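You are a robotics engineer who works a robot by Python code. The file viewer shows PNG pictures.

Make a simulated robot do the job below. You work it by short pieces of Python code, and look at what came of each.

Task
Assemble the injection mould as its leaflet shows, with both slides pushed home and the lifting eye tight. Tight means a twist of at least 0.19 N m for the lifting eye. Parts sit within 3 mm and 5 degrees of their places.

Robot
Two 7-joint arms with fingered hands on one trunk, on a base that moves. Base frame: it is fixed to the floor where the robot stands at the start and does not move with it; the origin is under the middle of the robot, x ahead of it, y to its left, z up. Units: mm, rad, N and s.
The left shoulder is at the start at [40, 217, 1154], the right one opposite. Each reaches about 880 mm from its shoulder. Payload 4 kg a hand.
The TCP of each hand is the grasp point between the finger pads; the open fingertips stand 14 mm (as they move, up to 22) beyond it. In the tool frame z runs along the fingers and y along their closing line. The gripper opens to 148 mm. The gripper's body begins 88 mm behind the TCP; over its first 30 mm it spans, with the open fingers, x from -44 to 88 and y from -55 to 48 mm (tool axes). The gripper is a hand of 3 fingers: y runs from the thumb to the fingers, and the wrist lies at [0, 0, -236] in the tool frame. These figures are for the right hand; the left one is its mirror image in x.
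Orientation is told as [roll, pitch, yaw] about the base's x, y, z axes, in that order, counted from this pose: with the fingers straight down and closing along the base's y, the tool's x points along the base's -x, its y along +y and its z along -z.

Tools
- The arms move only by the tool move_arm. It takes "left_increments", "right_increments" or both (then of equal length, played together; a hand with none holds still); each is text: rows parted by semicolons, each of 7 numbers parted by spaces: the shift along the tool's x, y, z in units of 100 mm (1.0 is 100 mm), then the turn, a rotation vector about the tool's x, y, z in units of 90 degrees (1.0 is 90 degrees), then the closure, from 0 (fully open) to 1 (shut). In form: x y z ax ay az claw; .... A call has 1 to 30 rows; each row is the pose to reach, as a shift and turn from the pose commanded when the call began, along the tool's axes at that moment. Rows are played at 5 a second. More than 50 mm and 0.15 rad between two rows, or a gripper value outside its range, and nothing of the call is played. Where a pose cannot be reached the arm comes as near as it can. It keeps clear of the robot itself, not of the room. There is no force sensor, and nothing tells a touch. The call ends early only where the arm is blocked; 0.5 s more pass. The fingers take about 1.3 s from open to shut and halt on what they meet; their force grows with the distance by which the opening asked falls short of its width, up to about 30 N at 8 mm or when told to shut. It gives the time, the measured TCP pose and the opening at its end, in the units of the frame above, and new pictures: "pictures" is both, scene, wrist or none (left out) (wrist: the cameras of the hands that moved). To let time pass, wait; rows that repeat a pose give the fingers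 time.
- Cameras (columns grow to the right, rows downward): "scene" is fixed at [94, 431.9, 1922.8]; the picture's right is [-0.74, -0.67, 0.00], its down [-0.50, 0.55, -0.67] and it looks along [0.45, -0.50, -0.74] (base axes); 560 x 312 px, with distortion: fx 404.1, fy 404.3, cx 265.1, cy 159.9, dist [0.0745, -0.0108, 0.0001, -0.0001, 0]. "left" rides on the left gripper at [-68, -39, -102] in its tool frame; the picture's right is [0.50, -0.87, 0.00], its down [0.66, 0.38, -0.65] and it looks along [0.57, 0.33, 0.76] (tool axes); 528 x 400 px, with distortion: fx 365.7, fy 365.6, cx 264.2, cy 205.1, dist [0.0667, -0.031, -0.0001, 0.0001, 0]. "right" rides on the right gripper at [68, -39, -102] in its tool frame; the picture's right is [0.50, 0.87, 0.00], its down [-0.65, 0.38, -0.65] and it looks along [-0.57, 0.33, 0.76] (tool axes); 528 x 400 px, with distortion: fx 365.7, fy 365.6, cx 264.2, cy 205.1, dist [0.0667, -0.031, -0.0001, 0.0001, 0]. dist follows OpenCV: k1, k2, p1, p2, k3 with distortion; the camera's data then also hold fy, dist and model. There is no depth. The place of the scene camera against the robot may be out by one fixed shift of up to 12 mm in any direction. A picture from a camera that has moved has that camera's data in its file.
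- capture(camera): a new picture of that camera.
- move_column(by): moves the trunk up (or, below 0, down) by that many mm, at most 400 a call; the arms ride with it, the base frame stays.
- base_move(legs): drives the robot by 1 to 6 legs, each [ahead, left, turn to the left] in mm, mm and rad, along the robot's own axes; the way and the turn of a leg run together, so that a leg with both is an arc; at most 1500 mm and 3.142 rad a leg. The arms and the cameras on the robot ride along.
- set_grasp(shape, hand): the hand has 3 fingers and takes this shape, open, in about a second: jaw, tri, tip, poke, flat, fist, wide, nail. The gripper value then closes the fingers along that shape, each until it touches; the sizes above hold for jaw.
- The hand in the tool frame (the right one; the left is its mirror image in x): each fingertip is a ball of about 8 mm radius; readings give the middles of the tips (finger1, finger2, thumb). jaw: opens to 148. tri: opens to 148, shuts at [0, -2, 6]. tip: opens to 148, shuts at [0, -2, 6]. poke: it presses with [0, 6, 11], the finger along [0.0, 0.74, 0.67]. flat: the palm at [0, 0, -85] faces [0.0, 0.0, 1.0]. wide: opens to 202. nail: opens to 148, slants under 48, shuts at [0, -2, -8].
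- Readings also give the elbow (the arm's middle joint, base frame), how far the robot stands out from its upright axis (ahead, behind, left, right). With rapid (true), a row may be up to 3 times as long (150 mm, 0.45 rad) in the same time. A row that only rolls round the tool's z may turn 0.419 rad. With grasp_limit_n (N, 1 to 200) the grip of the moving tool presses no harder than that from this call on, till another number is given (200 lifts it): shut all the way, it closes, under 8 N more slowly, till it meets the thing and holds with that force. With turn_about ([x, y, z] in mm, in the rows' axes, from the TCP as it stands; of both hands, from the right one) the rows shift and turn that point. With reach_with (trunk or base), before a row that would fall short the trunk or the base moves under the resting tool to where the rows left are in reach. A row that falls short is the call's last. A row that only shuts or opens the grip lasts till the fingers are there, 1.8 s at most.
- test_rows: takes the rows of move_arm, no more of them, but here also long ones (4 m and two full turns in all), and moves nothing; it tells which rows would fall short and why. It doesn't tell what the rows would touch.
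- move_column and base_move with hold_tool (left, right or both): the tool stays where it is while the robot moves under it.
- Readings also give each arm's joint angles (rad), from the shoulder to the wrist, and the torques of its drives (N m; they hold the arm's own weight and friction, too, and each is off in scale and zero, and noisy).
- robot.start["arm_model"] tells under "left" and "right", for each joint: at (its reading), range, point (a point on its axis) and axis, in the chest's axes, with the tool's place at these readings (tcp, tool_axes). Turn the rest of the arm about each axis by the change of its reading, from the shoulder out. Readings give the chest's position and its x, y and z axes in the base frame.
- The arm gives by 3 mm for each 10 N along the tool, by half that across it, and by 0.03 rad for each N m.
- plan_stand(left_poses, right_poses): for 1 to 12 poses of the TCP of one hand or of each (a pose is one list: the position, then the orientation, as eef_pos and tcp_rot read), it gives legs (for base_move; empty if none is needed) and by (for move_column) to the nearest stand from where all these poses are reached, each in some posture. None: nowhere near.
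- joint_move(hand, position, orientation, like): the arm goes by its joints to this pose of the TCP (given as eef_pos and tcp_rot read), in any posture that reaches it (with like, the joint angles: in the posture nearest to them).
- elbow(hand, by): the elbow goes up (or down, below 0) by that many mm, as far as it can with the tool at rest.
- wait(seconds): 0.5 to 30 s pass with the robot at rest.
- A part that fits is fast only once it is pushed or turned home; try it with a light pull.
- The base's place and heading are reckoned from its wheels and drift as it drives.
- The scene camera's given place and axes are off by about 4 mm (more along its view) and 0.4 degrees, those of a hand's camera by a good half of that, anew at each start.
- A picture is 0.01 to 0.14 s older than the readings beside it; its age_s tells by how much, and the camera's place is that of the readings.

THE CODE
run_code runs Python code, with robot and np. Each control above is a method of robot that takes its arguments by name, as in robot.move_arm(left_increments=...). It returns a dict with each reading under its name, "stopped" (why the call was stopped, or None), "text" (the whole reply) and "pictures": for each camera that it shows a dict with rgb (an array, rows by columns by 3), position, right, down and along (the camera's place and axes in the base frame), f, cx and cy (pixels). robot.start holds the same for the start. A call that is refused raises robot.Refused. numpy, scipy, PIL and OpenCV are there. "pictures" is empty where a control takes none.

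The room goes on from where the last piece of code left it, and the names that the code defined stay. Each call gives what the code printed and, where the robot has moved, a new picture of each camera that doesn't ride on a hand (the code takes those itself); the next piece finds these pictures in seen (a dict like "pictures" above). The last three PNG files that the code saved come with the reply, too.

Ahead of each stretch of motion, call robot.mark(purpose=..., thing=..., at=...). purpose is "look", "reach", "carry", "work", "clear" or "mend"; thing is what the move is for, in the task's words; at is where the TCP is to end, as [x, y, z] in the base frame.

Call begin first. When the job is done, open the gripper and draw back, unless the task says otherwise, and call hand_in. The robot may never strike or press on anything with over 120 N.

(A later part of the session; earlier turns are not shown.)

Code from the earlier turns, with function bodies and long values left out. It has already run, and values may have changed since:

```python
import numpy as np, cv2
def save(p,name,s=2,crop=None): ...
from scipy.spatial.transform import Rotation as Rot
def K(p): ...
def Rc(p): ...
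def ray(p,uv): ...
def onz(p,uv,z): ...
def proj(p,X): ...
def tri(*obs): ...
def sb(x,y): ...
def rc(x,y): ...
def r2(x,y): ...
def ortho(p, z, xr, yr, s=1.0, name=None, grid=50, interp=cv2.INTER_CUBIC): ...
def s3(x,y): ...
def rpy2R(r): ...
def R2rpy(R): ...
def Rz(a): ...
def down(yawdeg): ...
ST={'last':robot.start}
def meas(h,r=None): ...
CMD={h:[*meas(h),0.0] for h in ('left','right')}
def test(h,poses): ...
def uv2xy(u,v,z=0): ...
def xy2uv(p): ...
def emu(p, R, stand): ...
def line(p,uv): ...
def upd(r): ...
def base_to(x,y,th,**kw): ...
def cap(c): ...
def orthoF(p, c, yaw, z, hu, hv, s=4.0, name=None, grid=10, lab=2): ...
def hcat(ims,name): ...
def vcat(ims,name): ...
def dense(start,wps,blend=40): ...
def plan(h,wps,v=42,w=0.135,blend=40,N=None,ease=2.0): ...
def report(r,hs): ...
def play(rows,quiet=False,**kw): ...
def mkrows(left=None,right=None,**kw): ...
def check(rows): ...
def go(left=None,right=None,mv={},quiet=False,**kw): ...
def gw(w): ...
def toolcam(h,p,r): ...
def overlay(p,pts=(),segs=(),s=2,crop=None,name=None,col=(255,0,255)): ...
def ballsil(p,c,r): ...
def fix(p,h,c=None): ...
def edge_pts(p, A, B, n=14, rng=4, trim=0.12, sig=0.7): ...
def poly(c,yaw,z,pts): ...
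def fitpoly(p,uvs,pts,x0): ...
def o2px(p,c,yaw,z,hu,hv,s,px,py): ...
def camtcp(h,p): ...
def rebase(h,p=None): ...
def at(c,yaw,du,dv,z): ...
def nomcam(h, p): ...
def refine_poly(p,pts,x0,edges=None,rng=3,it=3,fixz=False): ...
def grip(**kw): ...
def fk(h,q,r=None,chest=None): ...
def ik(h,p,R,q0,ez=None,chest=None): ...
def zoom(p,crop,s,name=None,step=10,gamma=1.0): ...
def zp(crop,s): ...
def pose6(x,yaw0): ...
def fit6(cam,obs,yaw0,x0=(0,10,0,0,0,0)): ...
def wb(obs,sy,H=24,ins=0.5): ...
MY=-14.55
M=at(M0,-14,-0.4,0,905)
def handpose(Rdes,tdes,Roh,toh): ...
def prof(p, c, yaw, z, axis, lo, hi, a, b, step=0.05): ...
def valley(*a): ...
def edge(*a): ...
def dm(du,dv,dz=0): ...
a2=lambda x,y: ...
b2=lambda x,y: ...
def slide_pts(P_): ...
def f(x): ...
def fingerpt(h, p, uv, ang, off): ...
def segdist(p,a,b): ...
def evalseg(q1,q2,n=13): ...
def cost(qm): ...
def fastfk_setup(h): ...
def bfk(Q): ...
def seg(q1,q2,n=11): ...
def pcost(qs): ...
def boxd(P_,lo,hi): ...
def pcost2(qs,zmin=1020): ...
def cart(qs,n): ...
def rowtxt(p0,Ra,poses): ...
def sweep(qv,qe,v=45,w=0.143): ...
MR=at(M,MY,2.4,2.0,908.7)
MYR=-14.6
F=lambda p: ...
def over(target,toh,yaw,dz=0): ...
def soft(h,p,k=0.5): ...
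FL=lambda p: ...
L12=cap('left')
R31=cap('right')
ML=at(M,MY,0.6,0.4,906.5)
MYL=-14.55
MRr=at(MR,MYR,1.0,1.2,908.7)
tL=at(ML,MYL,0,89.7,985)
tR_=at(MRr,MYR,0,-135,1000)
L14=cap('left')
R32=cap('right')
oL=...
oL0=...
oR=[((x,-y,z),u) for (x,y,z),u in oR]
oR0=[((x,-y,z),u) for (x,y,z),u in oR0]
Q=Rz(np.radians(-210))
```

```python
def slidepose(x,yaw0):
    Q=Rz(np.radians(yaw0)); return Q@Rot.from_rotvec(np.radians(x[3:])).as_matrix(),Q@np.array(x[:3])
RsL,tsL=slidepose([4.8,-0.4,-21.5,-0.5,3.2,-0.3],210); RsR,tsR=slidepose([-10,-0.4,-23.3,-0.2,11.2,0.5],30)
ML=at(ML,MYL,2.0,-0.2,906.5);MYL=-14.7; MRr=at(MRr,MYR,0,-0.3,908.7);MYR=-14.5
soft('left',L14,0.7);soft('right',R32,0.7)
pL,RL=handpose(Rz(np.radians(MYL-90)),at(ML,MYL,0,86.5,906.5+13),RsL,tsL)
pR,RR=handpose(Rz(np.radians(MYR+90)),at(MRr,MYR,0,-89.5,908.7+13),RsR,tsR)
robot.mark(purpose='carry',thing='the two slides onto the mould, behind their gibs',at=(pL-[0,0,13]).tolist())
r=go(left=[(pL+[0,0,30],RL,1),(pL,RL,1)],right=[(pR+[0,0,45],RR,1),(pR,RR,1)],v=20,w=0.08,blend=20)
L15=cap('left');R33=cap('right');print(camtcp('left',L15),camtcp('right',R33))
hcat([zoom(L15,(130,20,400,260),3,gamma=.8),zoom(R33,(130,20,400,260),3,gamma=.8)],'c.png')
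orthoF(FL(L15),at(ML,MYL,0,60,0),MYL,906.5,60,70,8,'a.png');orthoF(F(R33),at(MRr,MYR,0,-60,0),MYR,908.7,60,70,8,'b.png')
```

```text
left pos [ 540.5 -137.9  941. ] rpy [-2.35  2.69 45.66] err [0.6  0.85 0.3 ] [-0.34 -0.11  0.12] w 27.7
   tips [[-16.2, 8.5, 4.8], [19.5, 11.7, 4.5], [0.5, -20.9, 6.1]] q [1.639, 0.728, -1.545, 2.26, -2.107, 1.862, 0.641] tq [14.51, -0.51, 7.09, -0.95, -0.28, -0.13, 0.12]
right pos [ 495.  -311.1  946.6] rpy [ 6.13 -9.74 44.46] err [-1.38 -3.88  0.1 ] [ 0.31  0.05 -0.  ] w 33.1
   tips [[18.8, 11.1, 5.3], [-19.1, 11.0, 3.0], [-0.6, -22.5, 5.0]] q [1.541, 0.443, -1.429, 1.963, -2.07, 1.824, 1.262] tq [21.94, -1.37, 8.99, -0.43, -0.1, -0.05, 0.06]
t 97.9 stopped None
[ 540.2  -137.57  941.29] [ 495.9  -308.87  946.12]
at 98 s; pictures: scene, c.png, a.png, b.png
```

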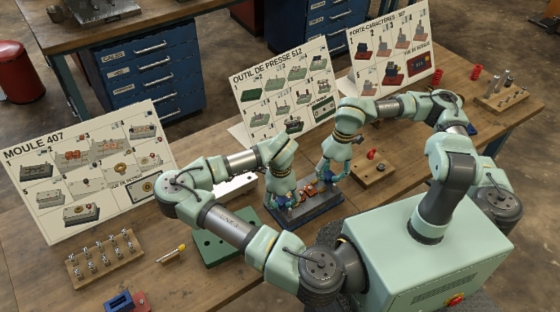

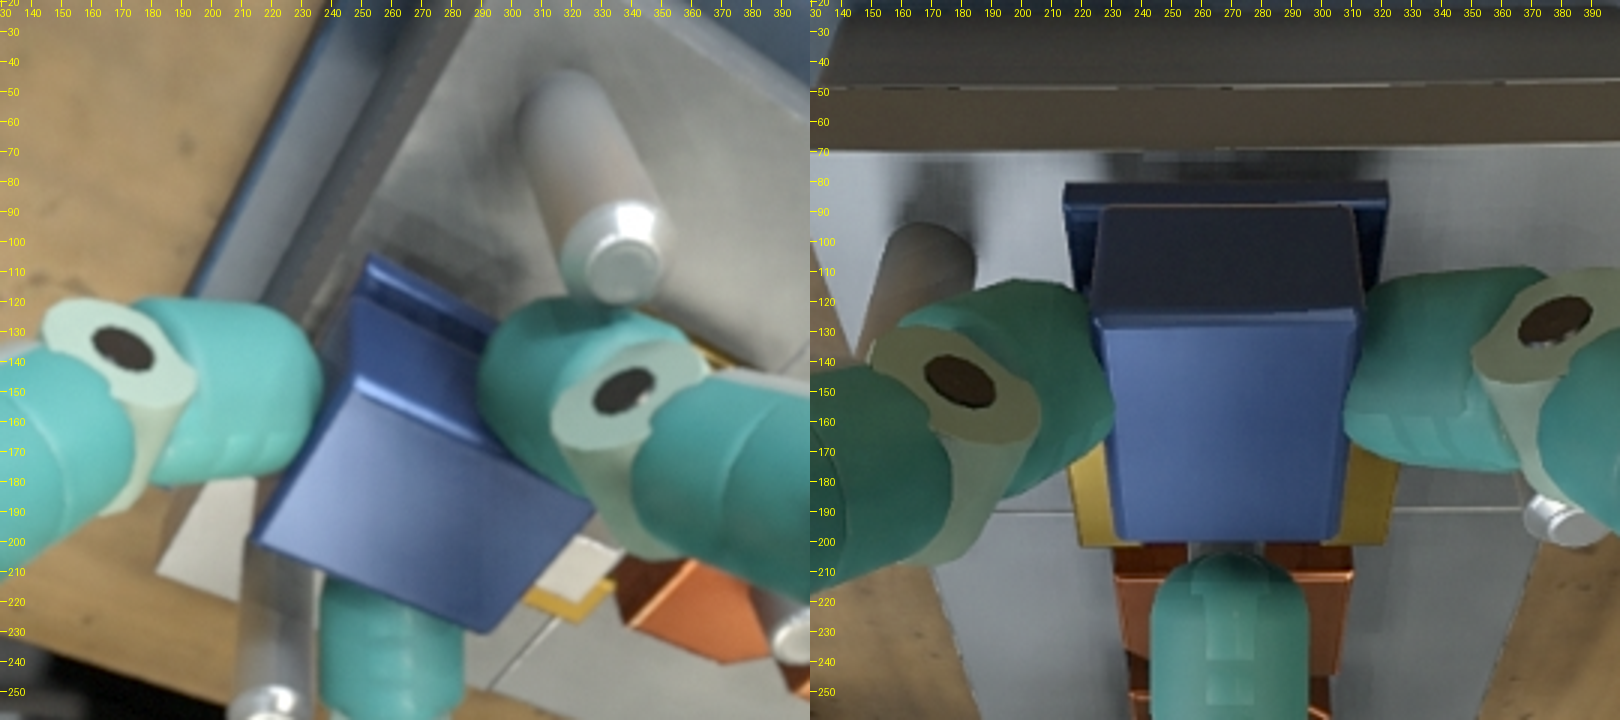

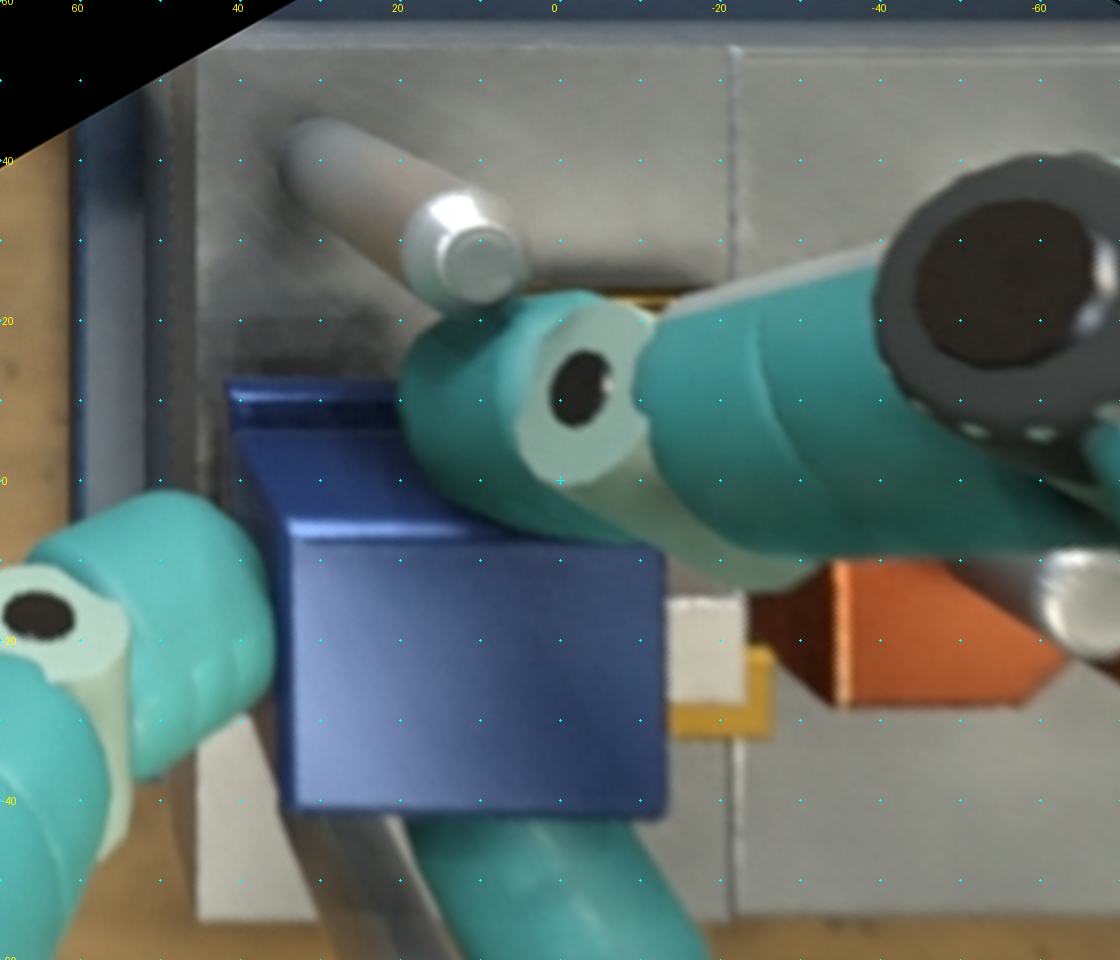

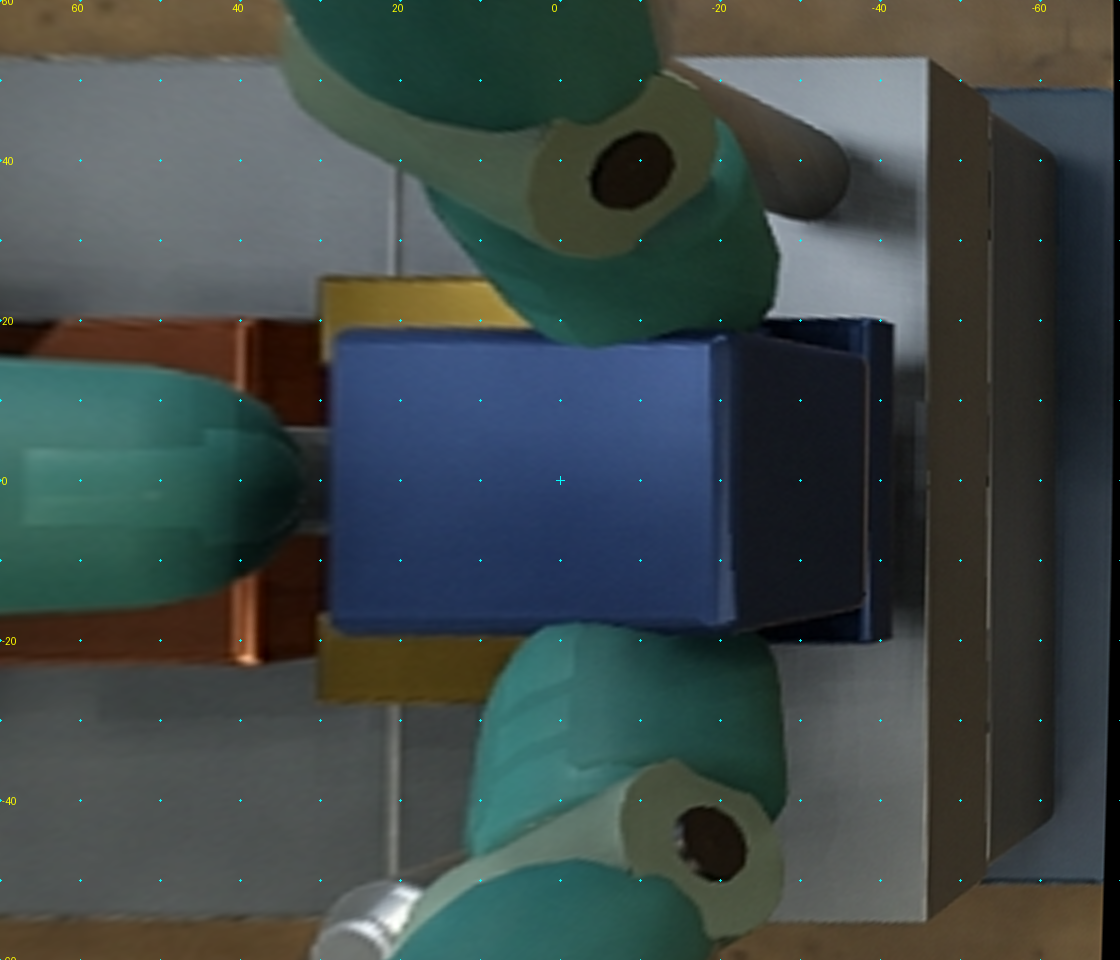

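```python
pL,RL,_=CMD['left'];pR,RR,_=CMD['right']; dL=dm(-0.2,0);dR=dm(-0.9,1.2)
r=play({'left':[(pL+dL*k+[0,0,-z],RL,1) for k,z in ((.5,2),(1,6),(1,10),(1,12.5),(1,14.3))],'right':[(pR+dR*k+[0,0,-z],RR,1) for k,z in ((.5,2),(1,6),(1,9.5),(1,12),(1,13.5))]})
L16=cap('left');R34=cap('right');print(camtcp('left',L16),camtcp('right',R34))
hcat([zoom(L16,(130,20,400,260),3,gamma=.8),zoom(R34,(130,20,400,260),3,gamma=.8)],'c.png')
orthoF(FL(L16),at(ML,MYL,0,60,0),MYL,906.5,60,70,8,'a.png');orthoF(F(R34),at(MRr,MYR,0,-60,0),MYR,908.7,60,70,8,'b.png')
```

```text
left pos [ 539.8 -137.9  927.9] rpy [-2.41  2.64 45.78] err [0.09 0.8  1.5 ] [-0.34 -0.19  0.24] w 28.2
   tips [[-16.2, 8.5, 4.8], [19.5, 11.7, 4.5], [0.5, -20.9, 6.1]] q [1.613, 0.726, -1.56, 2.262, -2.136, 1.847, 0.651] tq [13.32, -0.72, 5.85, -0.39, 0.03, -0.13, 0.13]
right pos [ 494.6 -308.4  934.8] rpy [ 5.84 -9.8  44.52] err [-1.21 -2.56  1.8 ] [ 0.15 -0.19  0.01] w 32.7
   tips [[18.8, 11.1, 5.3], [-19.1, 11.0, 3.0], [-0.6, -22.5, 5.0]] q [1.518, 0.442, -1.442, 1.97, -2.091, 1.808, 1.274] tq [20.72, -1.93, 6.76, -0.6, -0.17, 0.11, 0.09]
t 99.6 stopped None
[ 539.99 -137.23  928.19] [ 495.44 -307.81  935.55]
at 100 s; pictures: scene, c.png, a.png, b.png
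```

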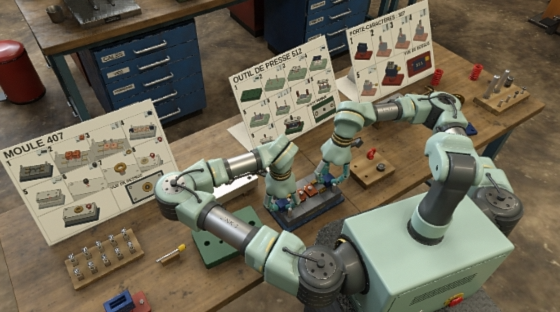

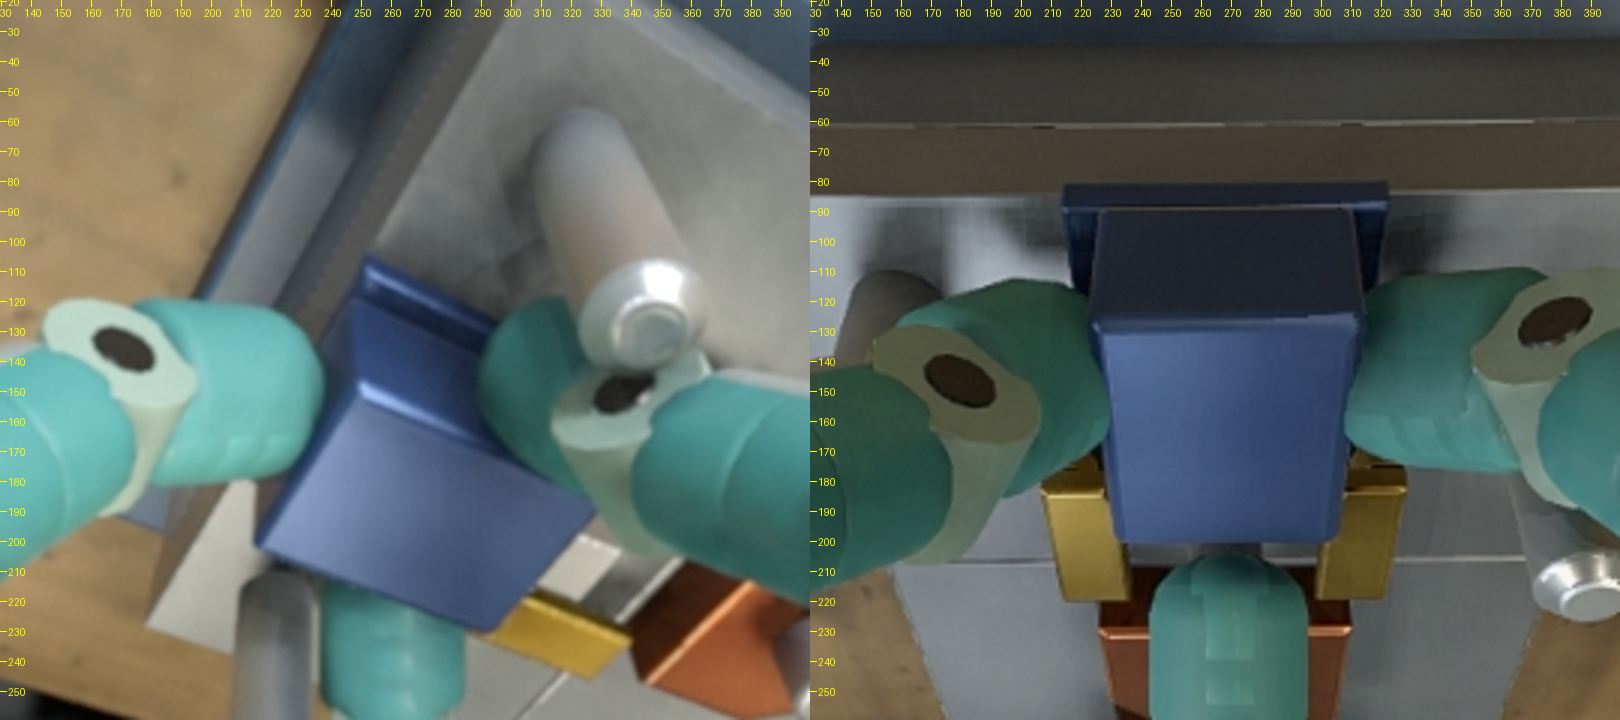

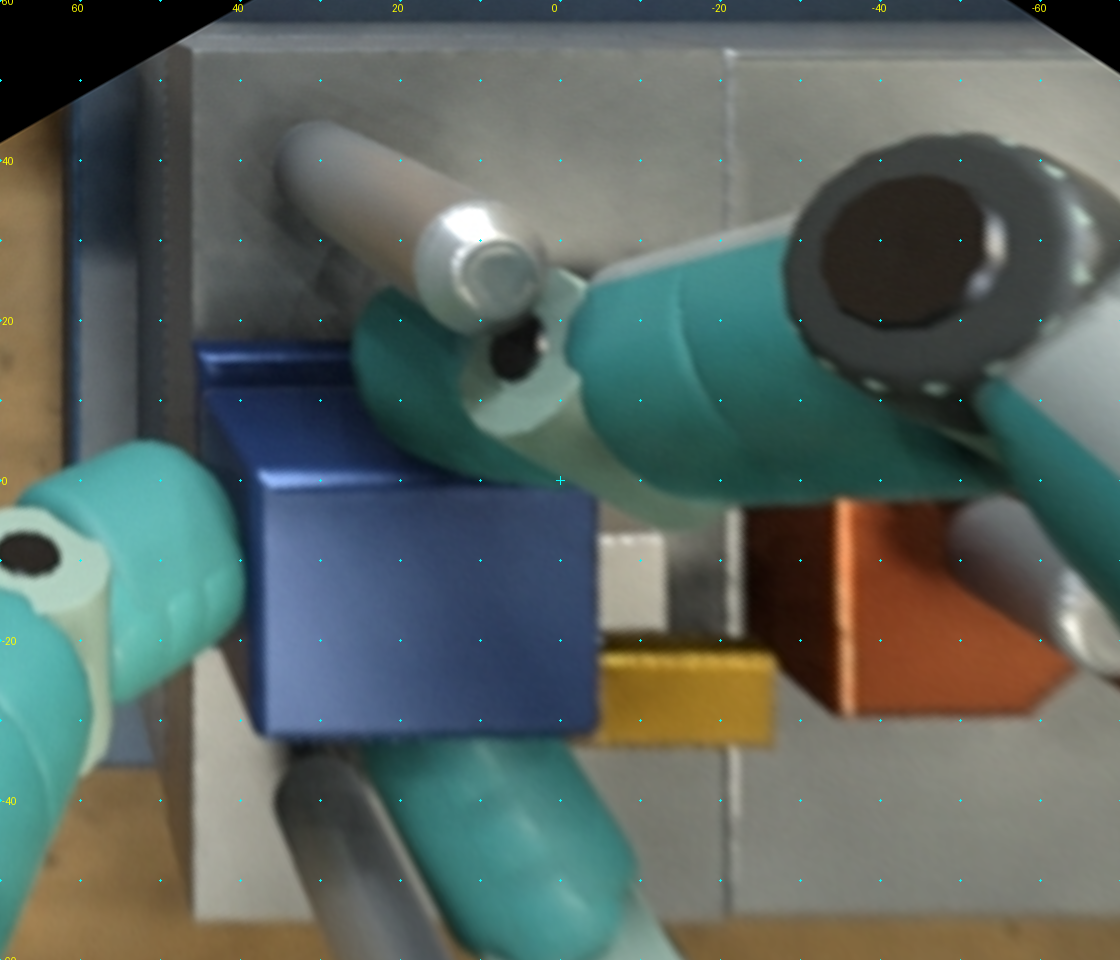

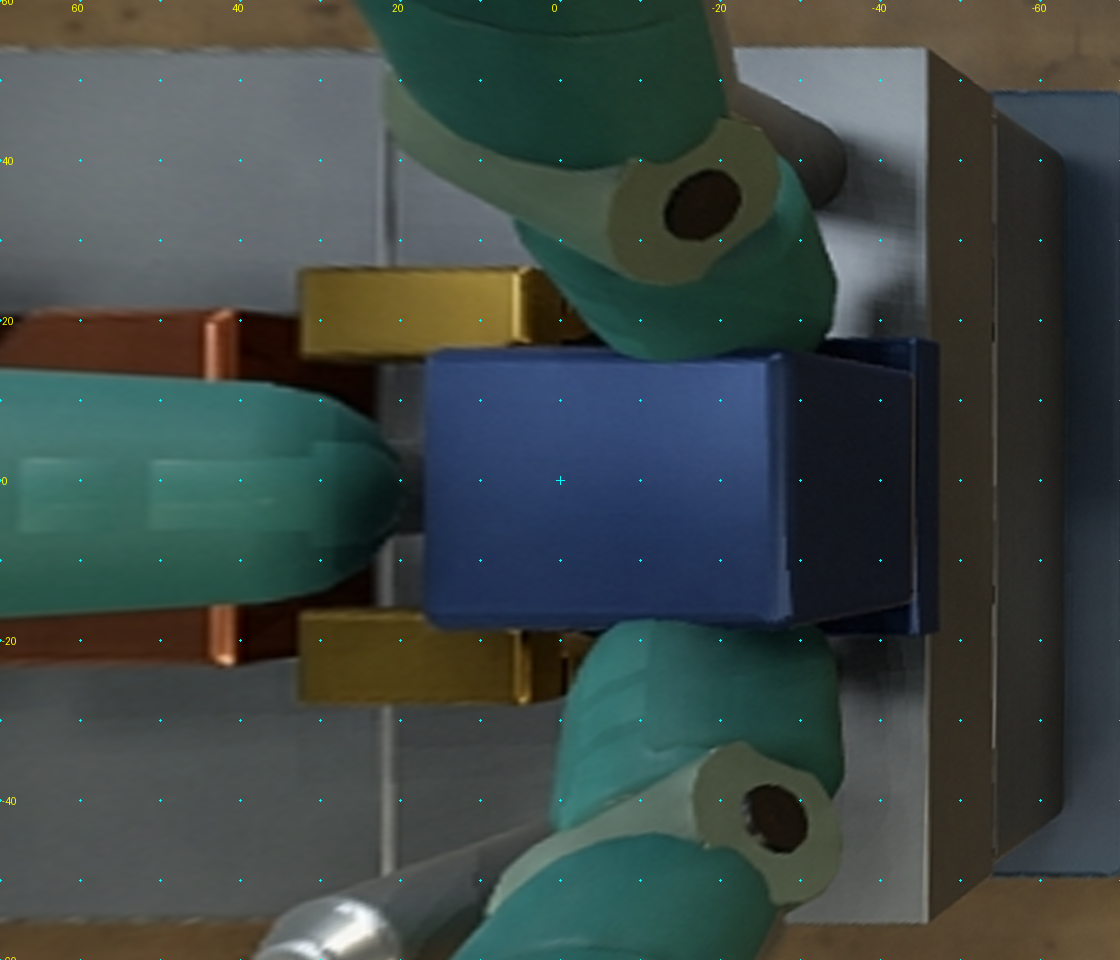

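```python
pL,RL,_=CMD['left'];pR,RR,_=CMD['right']
robot.mark(purpose='clear',thing='the two slides',at=(pL+[0,0,2]).tolist())
r=play({'left':[(pL+[0,0,.5],RL,gw(39)),(pL+[0,0,1.5],RL,gw(39)),(pL+[0,0,3],RL,gw(39))],'right':[(pR+[0,0,.5],RR,gw(44)),(pR+[0,0,1.5],RR,gw(44)),(pR+[0,0,3],RR,gw(44))]})
L17=cap('left');R35=cap('right');print(camtcp('left',L17),camtcp('right',R35))
hcat([zoom(L17,(130,20,400,260),3,gamma=.8),zoom(R35,(130,20,400,260),3,gamma=.8)],'c.png')
orthoF(FL(L17),at(ML,MYL,0,60,0),MYL,906.5,60,70,8,'a.png');orthoF(F(R35),at(MRr,MYR,0,-60,0),MYR,908.7,60,70,8,'b.png')
```

```text
left pos [ 538.6 -139.3  929.8] rpy [-2.18  2.75 45.66] err [-1.11 -0.6   0.4 ] [-0.26  0.05  0.12] w 38.7
   tips [[-23.5, 13.2, 6.1], [23.7, 13.9, 6.1], [-0.4, -26.5, 5.8]] q [1.614, 0.728, -1.559, 2.264, -2.131, 1.847, 0.651] tq [14.38, 0.38, 6.75, -0.84, -0.11, -0.07, 0.14]
right pos [ 494.5 -309.2  936.3] rpy [ 5.96 -9.68 44.58] err [-1.31 -3.36  0.3 ] [ 0.15 -0.03  0.08] w 43.9
   tips [[26.0, 15.1, 6.0], [-25.9, 15.1, 6.4], [0.2, -30.0, 6.0]] q [1.52, 0.44, -1.438, 1.97, -2.087, 1.812, 1.276] tq [21.88, -1.82, 8.33, -0.22, -0.07, 0.04, 0.05]
t 101.4 stopped None
[ 539.21 -137.82  929.77] [ 494.68 -306.97  936.59]
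at 101 s; pictures: scene, c.png, a.png, b.png
```

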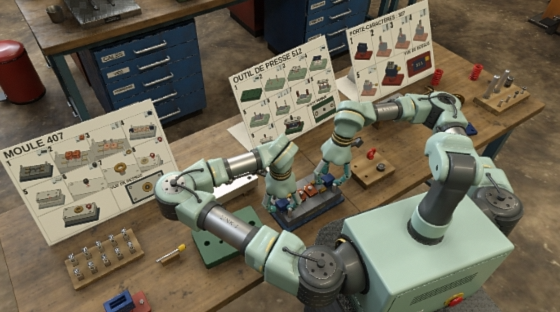

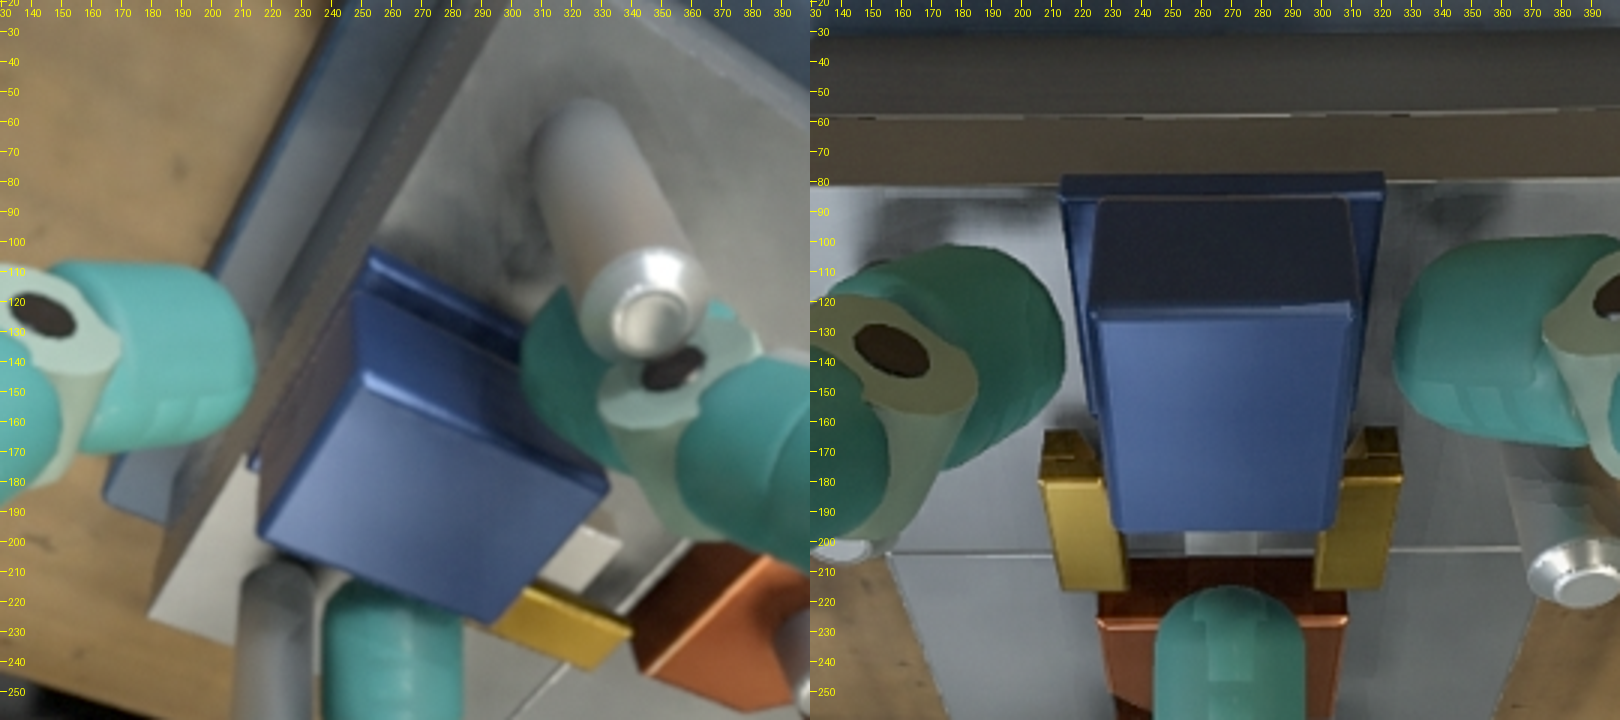

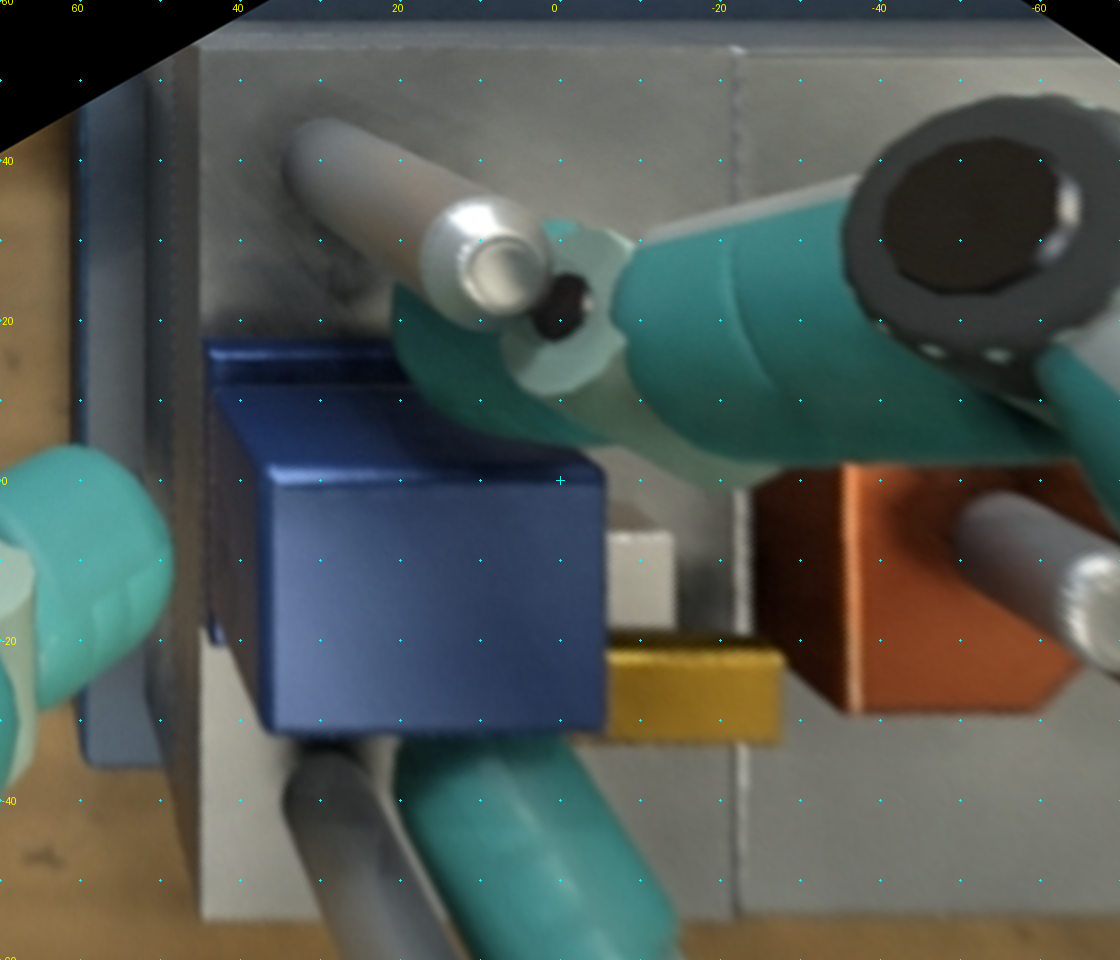

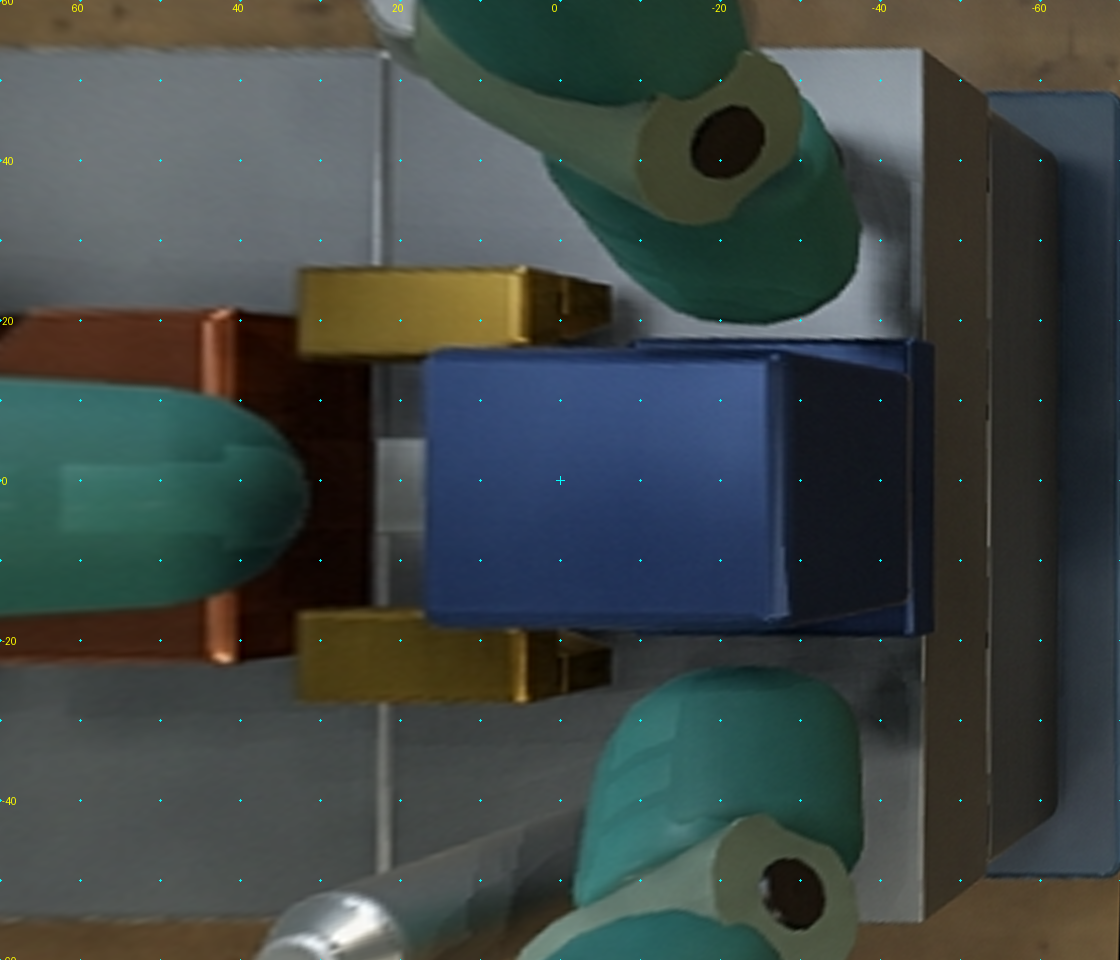

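```python
def lean(yaw_hand,axis_yaw,deg):
    ax=np.array([np.cos(np.radians(axis_yaw)),np.sin(np.radians(axis_yaw)),0])
    return Rot.from_rotvec(ax*np.radians(deg)).as_matrix()@down(yaw_hand)
print(Rz(np.radians(-MYL))@(camtcp('left',L17)-ML),Rz(np.radians(-MYL))@(CMD['left'][0]-ML))
RLp=lean(MYL+60,MYL,-13); print('tool z',Rz(np.radians(-MYL))@RLp[:,2])
gL_=gw(39); pR,RR,gR_=CMD['right']
robot.mark(purpose='work',thing='push the left slide home',at=at(ML,MYL,-0.4,50,933.5).tolist())
r=go(left=[(at(ML,MYL,-0.4,88.5,933.8),RLp,gL_),(at(ML,MYL,-0.4,56,933.5),RLp,gL_)],
     right=[(pR+[0,0,50],lean(MYR+60,MYR,8),gR_),(at(MRr,MYR,-0.7,-67,990),down(MYR),gw(82))],v=7,w=0.12,blend=4,ease=1.5) if False else None
rl=plan('left',[(at(ML,MYL,-0.4,88.5,933.8),RLp,gL_),(at(ML,MYL,-0.4,56,933.5),RLp,gL_)],v=3.5,w=0.045,blend=3,N=15)
rr_=plan('right',[(pR+[0,0,50],lean(MYR+60,MYR,8),gR_),(at(MRr,MYR,-0.7,-67,990),down(MYR),gw(82))],v=14,w=0.135,blend=6,N=15)
rows={'left':rl,'right':rr_}; print(check(rows))
print(max(Rot.from_matrix(a[1].T@b[1]).magnitude() for a,b in zip(rr_[:-1],rr_[1:])))
```

```text
[-0.72 93.21 23.27] [-0.01 92.49 22.9 ]
tool z [ 0.   -0.22 -0.97]
every row is in reach
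left fingertips at the last pose, as now bent (base frame): [[537.0, -148.0, 922.0], [504.0, -181.0, 932.0], [550.0, -193.0, 932.0]]
right fingertips at the last pose, as now bent (base frame): [[477.0, -272.0, 985.0], [526.0, -285.0, 985.0], [491.0, -323.0, 985.0]]
0.11767470773265475
at 101 s; pictures: scene
```

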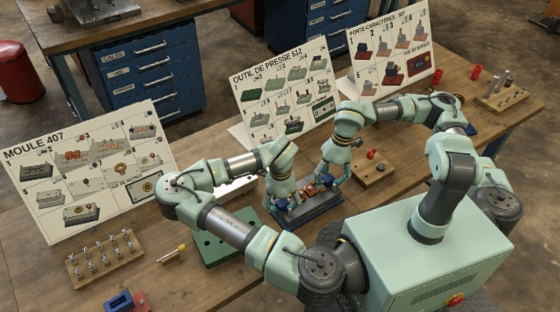

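```python
tq0=np.array(ST['last']['left_joint torques'])
r=play(rows)
L18=cap('left');R36=cap('right');print(camtcp('left',L18),camtcp('right',R36))
save(L18,'c.png');orthoF(FL(L18),at(ML,MYL,0,50,0),MYL,906.5+22,50,60,8,'a.png');save(R36,'b.png')
```

```text
left pos [ 531.6 -173.5  934. ] rpy [-6.59 11.46 44.75] err [1.52 0.4  0.5 ] [-0.16  0.16  0.1 ] w 38.5
   tips [[-23.5, 13.2, 6.1], [23.7, 13.9, 6.1], [-0.4, -26.5, 5.8]] q [1.534, 0.731, -1.459, 2.257, -2.103, 1.719, 0.691] tq [13.48, -0.02, 7.33, -0.4, -0.29, -0.25, 0.13]
right pos [ 499.2 -293.2  991.1] rpy [  0.11   0.23 -14.44] err [-1.05 -2.76  1.1 ] [0.17 0.19 0.06] w 81.1
   tips [[42.0, 24.4, 5.7], [-42.1, 23.8, 6.1], [0.1, -48.8, 6.4]] q [1.639, 0.271, -1.396, 1.887, -2.196, 2.152, 2.236] tq [21.68, -1.89, 7.84, -0.94, -0.11, 0.05, 0.02]
t 105.0 stopped None
[ 531.26 -173.4   934.72] [ 499.7  -291.05  989.81]
at 105 s; pictures: scene, c.png, a.png, b.png
```

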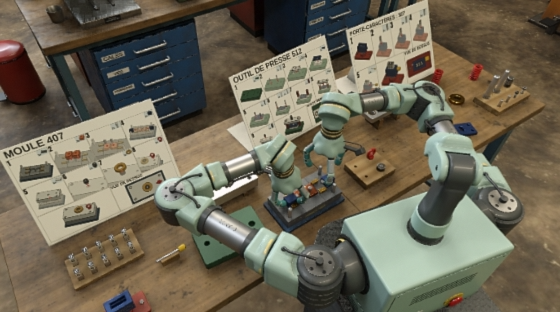

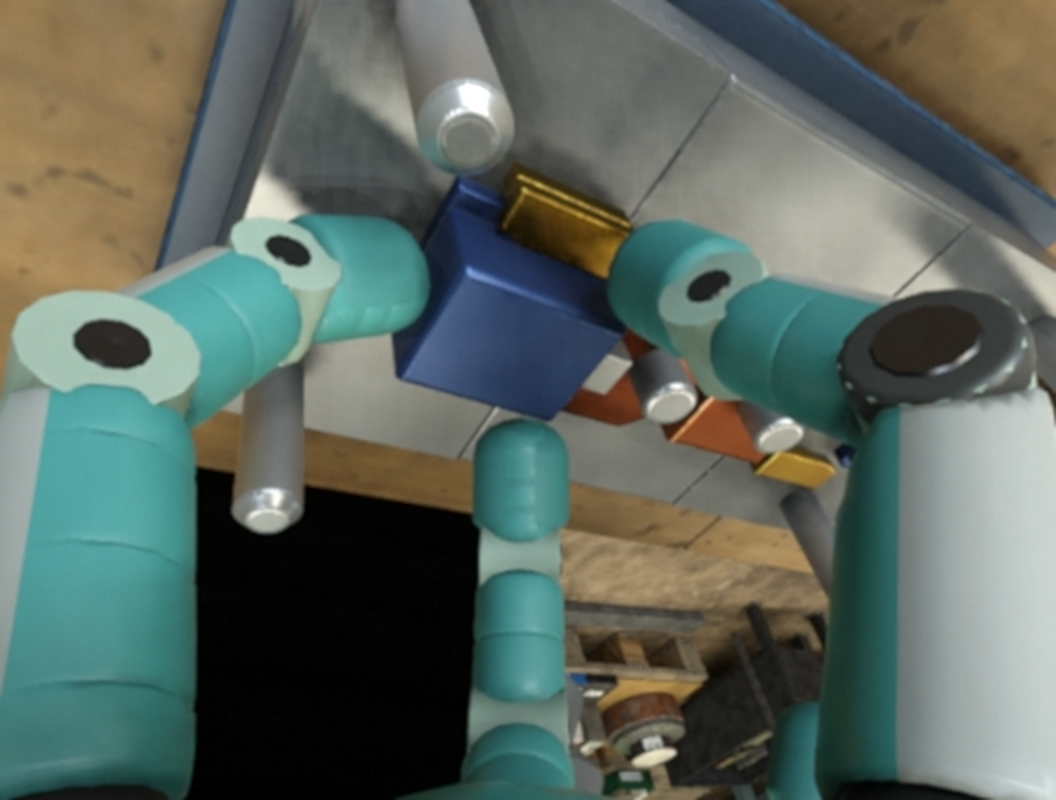

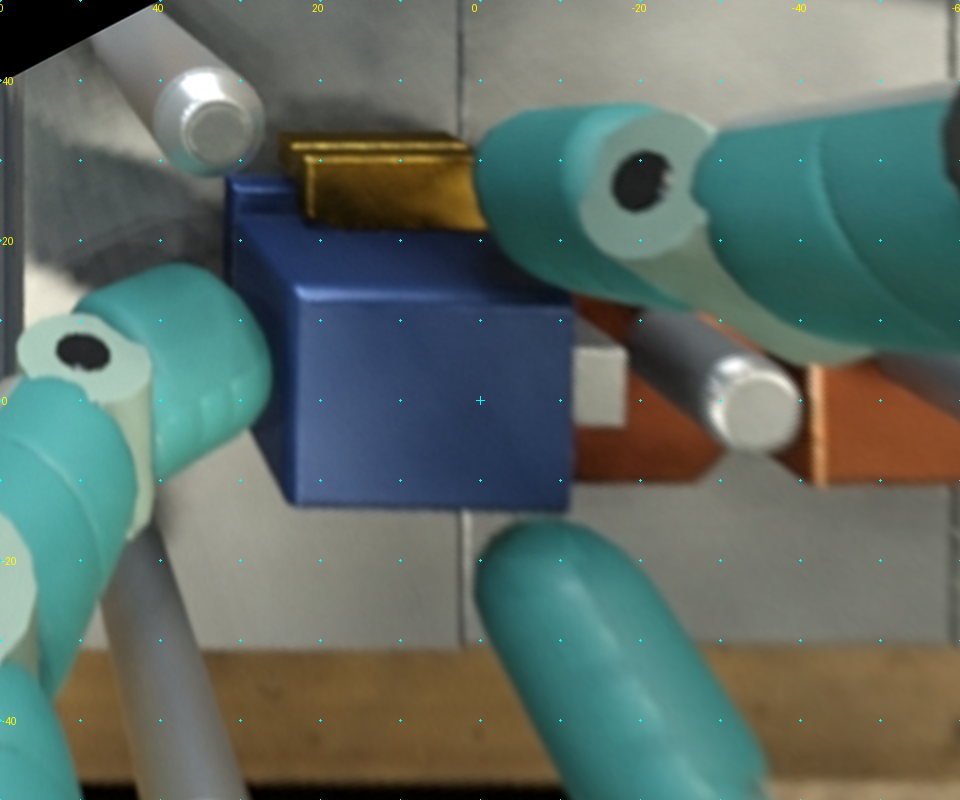

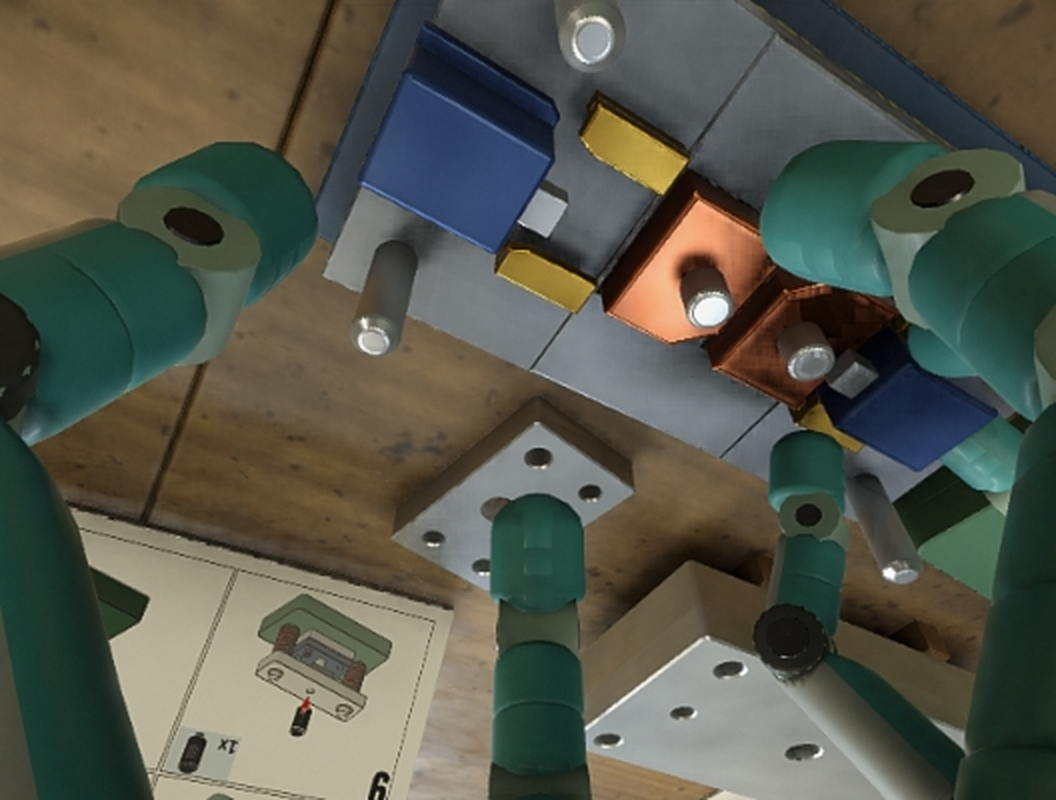

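```python
p,R,g=CMD['left']; tq0=np.array(ST['last']['left_joint torques'])
def force(h,tq0,r=None):
    r=r or ST['last']; q=np.array(r[h+'_joint angles']); p0,_,_=fk(h,q,r)
    J=np.array([(fk(h,q+1e-4*np.eye(7)[i],r)[0]-p0)/1e-4/1000 for i in range(7)])
    w=1/np.array([.6,.6,.4,.4,.08,.08,.08]); d=np.array(r[h+'_joint torques'])-tq0
    return np.linalg.lstsq(J*w[:,None],d*w,rcond=None)[0]
r=play({'left':[(p+dm(0,-s),R,g) for s in (2,4,6,7.5)]})
print('F on things (u,v,z)',Rz(np.radians(-MYL))@force('left',tq0))
L19=cap('left');R37=cap('right');print(camtcp('left',L19))
orthoF(FL(L19),at(ML,MYL,0,50,0),MYL,906.5+22,40,50,9,'a.png');hcat([zoom(R36,(370,130,510,245),6,gamma=.7),zoom(R37,(370,130,510,245),6,gamma=.7)],'b.png')
```

```text
left pos [ 528.7 -179.9  934.3] rpy [-6.47 11.34 44.86] err [0.51 1.26 0.8 ] [-0.    0.15  0.19] w 38.9
   tips [[-25.3, 14.6, 6.0], [23.7, 13.9, 6.1], [-0.4, -26.5, 5.8]] q [1.534, 0.709, -1.461, 2.246, -2.11, 1.721, 0.703] tq [13.53, -0.87, 6.92, -0.04, -0.58, -0.8, 0.15]
t 106.3 stopped None
F on things (u,v,z) [ 0.68 -3.19 -2.33]
[ 527.73 -179.08  935.3 ]
at 106 s; pictures: scene, a.png, b.png
```

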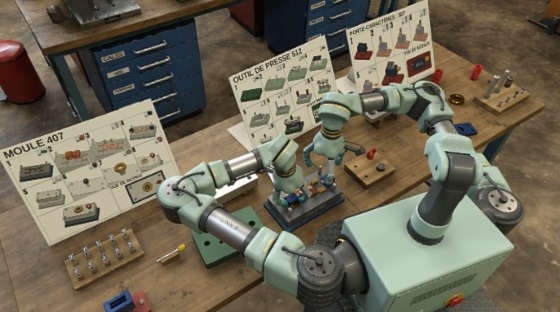

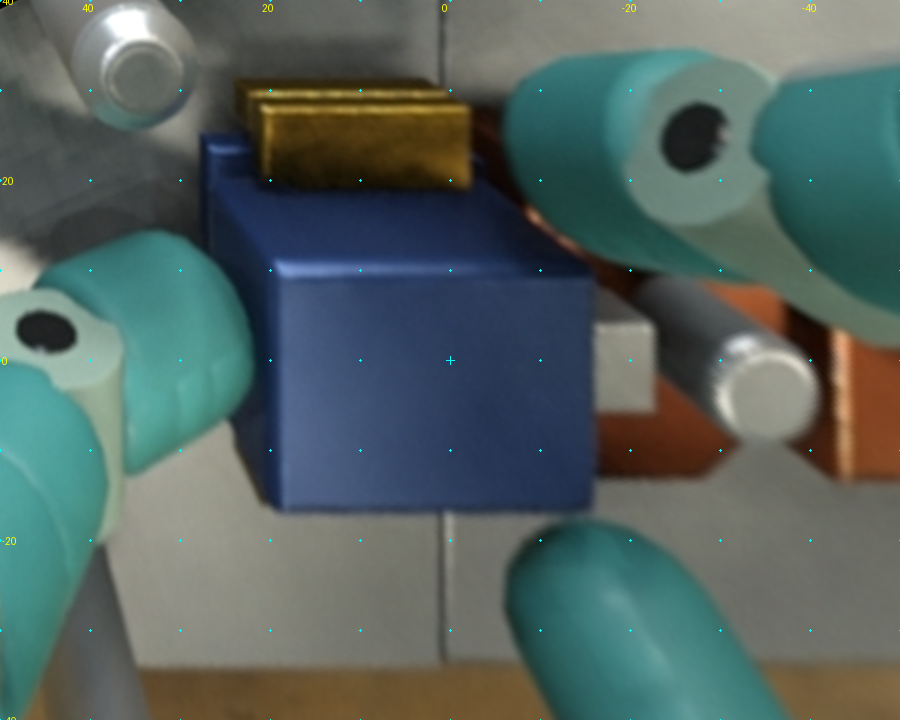

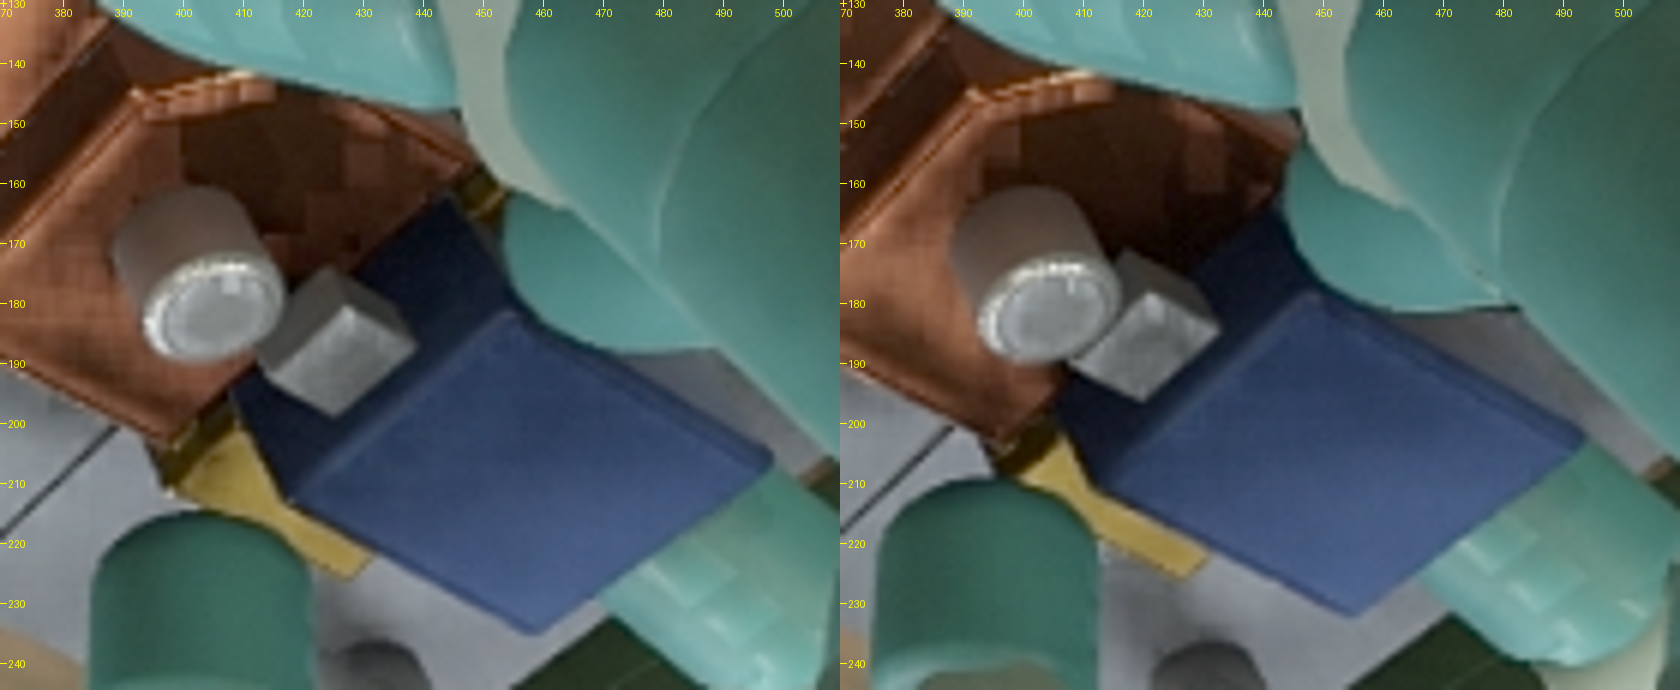

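```python
p,R,g=CMD['left']
r=play({'left':[(p+dm(0,-s),R,g) for s in (2,4)]})
print('F on things (u,v,z)',Rz(np.radians(-MYL))@force('left',tq0))
R38=cap('right')
hcat([zoom(R37,(370,130,510,245),6,gamma=.7),zoom(R38,(370,130,510,245),6,gamma=.7)],'b.png')
orthoF(F(R38),MRr,MYR,908.7+22,60,115,6.5,'a.png')
```

```text
left pos [ 528.6 -181.3  933.8] rpy [-6.3  11.29 44.92] err [1.41 3.73 0.3 ] [0.16 0.23 0.21] w 39.9
   tips [[-26.8, 16.0, 6.0], [23.7, 13.9, 6.1], [-0.4, -26.5, 5.8]] q [1.536, 0.696, -1.463, 2.238, -2.11, 1.726, 0.707] tq [14.76, -1.57, 8.11, -1.8, -0.83, -1.57, 0.02]
t 107.4 stopped None
F on things (u,v,z) [ 1.45 -6.4  -0.19]
at 107 s; pictures: scene, b.png, a.png
```

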